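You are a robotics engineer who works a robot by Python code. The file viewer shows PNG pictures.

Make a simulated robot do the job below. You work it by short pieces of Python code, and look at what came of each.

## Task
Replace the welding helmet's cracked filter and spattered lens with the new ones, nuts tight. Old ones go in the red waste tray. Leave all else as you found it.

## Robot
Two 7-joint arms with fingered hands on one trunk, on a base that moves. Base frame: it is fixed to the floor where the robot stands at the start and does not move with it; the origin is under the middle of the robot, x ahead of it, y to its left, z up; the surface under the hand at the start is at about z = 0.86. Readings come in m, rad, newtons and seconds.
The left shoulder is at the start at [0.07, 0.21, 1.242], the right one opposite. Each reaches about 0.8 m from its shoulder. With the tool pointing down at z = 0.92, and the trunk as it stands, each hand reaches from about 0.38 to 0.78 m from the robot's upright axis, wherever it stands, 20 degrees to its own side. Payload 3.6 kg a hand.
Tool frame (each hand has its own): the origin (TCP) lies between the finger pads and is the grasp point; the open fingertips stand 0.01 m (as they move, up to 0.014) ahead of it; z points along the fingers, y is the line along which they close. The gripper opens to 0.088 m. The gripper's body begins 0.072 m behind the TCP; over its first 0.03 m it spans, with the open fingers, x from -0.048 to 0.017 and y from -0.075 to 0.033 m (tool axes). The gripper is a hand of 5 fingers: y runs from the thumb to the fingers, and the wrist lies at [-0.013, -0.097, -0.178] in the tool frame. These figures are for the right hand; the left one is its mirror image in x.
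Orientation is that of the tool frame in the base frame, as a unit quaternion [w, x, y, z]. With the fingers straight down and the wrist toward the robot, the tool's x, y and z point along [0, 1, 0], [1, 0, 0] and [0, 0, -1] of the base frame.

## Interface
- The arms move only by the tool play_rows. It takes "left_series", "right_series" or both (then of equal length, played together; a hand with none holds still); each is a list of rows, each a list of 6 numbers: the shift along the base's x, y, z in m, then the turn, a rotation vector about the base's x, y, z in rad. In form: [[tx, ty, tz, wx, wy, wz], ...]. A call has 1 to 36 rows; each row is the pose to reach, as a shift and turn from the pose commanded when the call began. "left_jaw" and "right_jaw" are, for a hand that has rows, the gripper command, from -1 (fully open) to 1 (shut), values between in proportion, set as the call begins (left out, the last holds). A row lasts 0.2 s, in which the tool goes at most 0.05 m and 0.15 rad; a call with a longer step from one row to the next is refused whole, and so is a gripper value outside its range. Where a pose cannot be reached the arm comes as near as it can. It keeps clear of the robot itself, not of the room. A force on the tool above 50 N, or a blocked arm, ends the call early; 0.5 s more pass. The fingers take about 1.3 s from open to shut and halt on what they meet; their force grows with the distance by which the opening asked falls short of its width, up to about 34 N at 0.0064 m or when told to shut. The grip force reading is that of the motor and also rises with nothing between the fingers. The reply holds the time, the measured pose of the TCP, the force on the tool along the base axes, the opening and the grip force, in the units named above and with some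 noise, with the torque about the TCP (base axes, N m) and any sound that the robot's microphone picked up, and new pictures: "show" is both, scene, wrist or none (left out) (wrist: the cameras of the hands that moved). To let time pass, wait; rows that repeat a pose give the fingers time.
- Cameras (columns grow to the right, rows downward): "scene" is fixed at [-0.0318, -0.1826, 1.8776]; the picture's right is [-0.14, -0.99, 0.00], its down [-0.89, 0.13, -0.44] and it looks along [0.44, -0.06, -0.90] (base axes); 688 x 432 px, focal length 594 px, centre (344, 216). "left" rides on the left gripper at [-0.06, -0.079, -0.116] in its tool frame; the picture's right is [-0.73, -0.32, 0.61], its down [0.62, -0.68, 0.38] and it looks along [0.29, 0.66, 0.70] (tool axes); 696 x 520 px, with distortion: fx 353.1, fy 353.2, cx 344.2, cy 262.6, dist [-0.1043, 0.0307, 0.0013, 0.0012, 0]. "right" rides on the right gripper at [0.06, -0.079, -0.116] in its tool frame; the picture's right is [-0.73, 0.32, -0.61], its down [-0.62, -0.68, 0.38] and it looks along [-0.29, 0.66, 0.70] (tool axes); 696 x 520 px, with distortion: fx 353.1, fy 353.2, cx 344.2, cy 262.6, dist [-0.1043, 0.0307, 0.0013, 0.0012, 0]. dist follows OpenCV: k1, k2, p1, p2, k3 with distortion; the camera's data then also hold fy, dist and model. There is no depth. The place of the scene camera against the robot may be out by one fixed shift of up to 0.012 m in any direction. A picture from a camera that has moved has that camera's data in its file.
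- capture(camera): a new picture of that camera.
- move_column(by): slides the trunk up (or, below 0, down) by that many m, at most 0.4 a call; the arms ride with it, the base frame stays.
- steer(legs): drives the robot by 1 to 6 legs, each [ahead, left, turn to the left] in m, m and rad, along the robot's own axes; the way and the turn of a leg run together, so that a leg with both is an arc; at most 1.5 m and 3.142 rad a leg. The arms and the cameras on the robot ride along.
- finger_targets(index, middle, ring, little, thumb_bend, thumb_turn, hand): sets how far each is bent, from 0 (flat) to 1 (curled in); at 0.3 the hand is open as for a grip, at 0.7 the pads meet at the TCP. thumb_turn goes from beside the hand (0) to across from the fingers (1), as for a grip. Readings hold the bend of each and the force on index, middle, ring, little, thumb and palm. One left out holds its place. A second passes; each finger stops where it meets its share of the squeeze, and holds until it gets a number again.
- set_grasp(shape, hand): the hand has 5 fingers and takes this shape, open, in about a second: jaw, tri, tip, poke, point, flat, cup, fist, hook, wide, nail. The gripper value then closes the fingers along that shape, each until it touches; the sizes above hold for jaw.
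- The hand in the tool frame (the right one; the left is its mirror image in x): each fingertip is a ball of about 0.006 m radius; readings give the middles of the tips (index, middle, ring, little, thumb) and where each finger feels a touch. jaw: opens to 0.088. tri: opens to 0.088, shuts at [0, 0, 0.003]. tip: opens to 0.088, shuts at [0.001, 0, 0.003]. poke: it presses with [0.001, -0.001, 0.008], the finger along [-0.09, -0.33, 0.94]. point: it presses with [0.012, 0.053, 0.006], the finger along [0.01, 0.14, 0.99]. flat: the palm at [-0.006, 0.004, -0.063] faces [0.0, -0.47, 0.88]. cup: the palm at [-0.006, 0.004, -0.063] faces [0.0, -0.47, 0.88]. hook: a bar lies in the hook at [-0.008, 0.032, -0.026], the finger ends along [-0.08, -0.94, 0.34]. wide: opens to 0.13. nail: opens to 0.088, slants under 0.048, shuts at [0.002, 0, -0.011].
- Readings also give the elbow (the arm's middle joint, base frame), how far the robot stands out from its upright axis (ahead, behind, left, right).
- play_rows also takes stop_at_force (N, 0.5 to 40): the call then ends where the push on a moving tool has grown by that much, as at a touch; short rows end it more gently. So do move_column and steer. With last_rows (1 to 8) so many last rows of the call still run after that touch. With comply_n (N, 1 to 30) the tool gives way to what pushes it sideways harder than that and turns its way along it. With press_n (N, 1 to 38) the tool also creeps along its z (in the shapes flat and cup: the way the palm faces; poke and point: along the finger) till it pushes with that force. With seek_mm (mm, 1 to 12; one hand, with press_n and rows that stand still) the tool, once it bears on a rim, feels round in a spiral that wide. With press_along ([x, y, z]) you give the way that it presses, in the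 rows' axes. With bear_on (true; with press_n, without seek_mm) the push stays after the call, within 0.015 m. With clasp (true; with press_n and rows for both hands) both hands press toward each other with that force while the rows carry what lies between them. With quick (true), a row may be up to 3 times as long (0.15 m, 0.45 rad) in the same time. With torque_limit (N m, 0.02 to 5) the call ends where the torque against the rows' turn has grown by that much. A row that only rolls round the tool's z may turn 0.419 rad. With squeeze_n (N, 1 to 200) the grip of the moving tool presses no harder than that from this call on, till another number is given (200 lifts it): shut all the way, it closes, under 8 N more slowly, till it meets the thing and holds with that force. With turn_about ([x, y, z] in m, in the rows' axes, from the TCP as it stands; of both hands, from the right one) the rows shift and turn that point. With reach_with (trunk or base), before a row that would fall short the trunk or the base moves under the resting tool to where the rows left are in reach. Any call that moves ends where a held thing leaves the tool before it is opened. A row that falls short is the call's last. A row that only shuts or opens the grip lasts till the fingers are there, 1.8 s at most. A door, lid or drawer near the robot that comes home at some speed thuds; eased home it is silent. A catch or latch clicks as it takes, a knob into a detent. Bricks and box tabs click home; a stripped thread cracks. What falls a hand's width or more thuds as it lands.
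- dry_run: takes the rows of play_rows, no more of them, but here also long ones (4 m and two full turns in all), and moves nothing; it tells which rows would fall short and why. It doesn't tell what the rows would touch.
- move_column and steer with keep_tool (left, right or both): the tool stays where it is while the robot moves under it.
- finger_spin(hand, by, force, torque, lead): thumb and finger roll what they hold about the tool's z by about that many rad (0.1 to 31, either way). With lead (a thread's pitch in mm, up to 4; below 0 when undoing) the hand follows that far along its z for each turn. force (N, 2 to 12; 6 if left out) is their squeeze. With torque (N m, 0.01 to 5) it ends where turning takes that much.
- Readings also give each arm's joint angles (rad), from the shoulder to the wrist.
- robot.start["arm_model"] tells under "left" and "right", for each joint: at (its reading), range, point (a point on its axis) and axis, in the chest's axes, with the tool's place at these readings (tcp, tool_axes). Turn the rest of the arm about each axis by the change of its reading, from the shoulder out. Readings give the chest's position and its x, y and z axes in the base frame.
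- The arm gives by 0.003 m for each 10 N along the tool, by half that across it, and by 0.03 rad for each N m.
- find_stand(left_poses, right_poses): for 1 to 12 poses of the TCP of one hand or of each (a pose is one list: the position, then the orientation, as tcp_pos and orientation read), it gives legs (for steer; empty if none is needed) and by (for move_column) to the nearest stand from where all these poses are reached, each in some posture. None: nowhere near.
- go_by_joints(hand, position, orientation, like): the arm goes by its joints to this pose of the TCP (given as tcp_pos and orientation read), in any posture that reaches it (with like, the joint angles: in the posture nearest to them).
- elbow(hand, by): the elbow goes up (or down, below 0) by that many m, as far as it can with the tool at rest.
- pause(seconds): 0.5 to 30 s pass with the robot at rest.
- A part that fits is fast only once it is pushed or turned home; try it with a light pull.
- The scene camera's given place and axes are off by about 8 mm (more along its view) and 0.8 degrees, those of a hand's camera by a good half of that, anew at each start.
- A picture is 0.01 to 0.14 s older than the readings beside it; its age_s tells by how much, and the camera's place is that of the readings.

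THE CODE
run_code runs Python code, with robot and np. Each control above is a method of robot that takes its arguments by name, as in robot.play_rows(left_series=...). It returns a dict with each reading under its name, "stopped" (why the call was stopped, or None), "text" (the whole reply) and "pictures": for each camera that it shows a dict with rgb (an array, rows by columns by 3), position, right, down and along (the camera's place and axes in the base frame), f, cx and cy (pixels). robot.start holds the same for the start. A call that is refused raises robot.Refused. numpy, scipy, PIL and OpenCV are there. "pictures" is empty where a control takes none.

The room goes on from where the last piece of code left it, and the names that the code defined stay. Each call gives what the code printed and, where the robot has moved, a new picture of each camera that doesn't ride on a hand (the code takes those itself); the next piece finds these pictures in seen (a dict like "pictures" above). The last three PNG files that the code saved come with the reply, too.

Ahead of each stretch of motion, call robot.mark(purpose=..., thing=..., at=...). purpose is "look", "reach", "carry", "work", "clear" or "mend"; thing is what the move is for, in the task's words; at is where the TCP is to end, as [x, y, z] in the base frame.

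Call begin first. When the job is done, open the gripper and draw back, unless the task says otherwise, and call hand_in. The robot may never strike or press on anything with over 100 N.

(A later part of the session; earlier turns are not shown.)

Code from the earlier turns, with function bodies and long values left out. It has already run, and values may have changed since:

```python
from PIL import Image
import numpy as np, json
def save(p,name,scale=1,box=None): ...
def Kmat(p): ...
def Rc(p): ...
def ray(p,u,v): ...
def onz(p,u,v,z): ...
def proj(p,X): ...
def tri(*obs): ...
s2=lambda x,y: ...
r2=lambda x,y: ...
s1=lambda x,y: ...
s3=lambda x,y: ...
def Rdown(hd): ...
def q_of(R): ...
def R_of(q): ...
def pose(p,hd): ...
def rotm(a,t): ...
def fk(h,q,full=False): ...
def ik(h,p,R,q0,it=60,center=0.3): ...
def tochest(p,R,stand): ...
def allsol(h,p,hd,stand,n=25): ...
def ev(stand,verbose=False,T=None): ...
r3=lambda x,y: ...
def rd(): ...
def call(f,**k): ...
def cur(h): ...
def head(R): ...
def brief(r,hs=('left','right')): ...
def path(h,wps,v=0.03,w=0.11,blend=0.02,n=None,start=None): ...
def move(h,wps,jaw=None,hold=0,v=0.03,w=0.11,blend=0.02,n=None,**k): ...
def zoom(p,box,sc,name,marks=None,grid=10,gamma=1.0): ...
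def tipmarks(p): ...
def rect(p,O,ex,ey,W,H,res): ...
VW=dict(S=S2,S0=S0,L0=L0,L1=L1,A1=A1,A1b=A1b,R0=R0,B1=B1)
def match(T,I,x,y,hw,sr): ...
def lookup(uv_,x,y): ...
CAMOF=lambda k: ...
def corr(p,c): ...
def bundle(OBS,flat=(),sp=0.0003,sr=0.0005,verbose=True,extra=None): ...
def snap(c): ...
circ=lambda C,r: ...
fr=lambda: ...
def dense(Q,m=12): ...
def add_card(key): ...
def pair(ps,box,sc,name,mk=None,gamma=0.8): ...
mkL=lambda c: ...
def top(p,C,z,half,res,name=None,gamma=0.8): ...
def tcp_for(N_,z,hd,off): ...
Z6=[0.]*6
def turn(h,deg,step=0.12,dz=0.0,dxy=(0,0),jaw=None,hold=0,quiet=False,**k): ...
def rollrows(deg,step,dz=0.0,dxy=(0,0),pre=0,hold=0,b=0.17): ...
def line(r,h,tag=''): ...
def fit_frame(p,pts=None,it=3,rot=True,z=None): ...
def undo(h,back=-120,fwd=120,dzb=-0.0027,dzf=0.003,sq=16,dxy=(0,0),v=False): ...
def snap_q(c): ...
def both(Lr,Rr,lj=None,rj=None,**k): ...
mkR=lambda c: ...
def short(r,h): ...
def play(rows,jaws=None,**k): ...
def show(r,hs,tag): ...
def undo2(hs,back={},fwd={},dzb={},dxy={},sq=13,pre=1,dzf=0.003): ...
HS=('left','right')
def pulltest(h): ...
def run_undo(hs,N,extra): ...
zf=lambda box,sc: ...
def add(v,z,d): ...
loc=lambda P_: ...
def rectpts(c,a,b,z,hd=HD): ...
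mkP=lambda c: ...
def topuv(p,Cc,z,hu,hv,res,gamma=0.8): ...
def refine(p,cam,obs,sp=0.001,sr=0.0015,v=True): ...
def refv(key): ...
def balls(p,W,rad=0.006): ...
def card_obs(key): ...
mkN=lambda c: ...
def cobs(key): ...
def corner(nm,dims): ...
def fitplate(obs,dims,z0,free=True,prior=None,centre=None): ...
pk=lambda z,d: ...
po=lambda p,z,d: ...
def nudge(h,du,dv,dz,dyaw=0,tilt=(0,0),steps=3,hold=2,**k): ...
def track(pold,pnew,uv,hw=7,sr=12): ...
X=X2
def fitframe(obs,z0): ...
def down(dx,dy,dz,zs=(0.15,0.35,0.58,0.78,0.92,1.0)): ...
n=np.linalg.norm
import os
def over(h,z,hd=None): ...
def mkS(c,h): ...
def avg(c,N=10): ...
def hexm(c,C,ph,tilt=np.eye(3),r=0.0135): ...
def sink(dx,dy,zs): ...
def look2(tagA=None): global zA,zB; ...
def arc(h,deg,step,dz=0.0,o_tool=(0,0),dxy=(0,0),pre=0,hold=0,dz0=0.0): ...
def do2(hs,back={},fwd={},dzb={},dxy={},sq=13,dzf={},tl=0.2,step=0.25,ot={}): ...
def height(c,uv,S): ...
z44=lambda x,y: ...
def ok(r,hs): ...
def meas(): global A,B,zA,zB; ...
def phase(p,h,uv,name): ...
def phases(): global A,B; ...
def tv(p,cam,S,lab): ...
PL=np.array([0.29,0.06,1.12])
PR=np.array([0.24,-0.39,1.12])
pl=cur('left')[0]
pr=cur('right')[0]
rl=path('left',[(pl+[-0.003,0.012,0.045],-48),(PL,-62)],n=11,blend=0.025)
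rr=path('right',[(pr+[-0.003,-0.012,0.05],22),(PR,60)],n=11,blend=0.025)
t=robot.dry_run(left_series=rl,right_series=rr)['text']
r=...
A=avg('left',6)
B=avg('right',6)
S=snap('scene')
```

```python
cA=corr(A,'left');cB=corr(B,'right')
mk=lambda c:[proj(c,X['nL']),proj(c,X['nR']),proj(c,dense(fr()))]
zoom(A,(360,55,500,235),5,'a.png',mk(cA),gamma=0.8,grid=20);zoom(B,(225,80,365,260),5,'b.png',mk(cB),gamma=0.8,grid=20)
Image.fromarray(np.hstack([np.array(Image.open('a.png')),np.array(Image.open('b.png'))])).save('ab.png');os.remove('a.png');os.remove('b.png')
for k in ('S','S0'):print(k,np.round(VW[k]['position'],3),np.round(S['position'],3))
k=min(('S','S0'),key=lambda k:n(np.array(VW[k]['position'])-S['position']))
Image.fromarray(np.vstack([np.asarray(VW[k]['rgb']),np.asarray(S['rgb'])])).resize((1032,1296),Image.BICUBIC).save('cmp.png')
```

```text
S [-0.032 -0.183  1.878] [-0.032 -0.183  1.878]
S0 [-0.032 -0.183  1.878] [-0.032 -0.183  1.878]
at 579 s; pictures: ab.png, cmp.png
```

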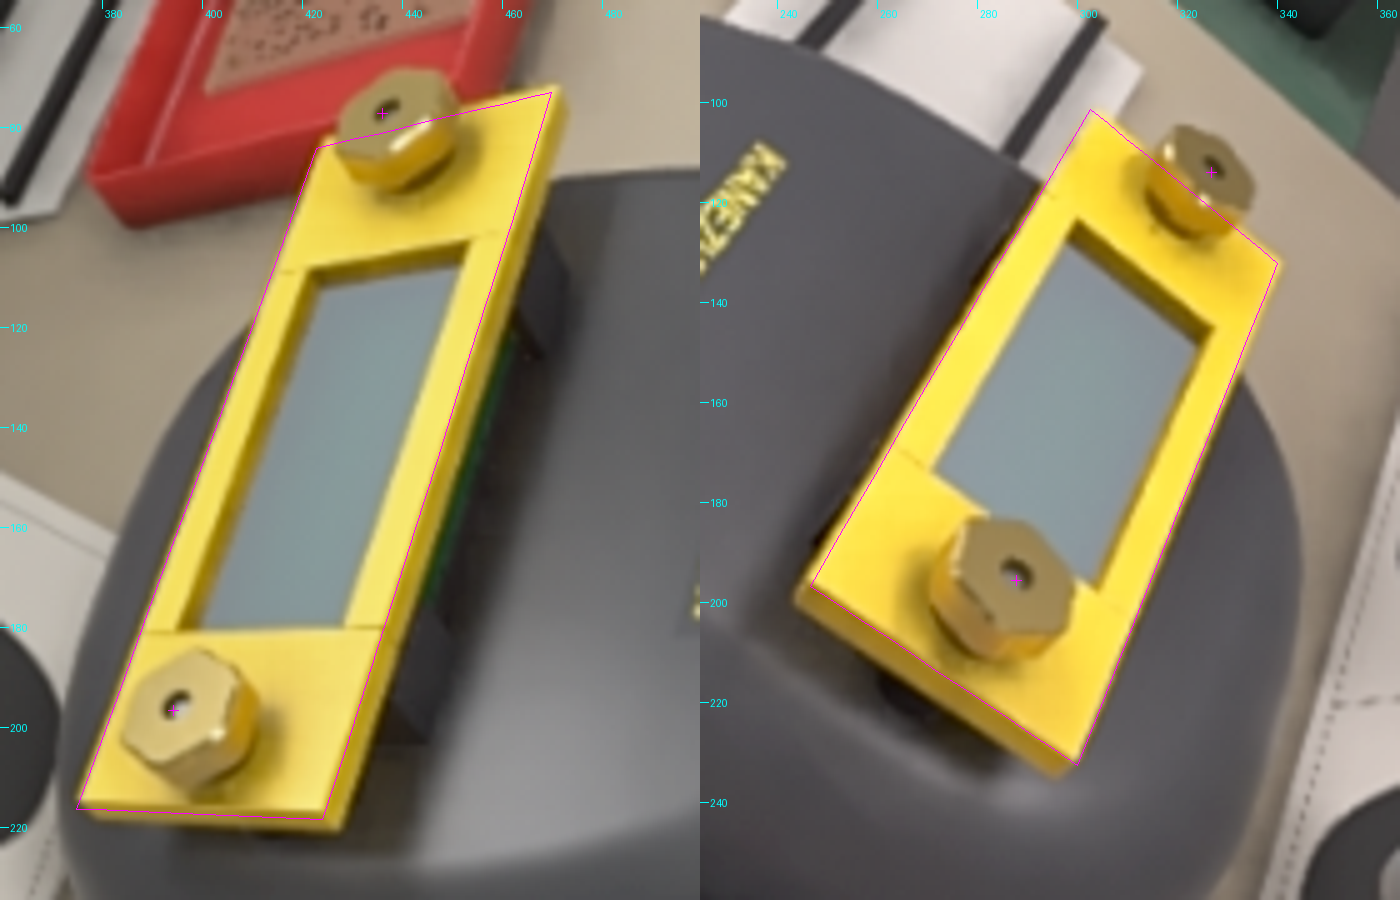

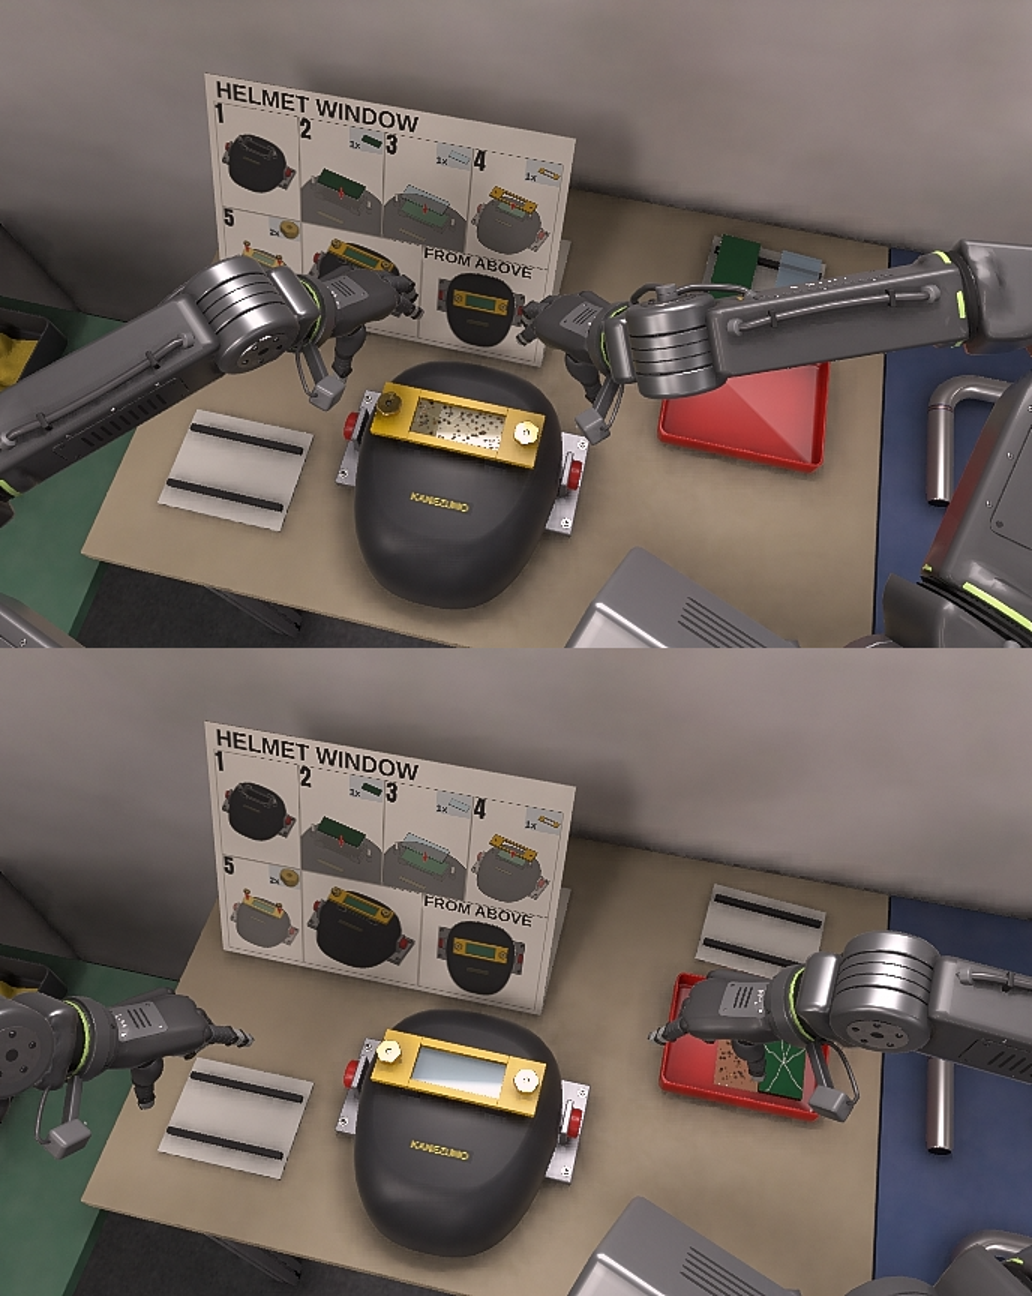

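Request:
hand_in()

```text
Handed in.
```

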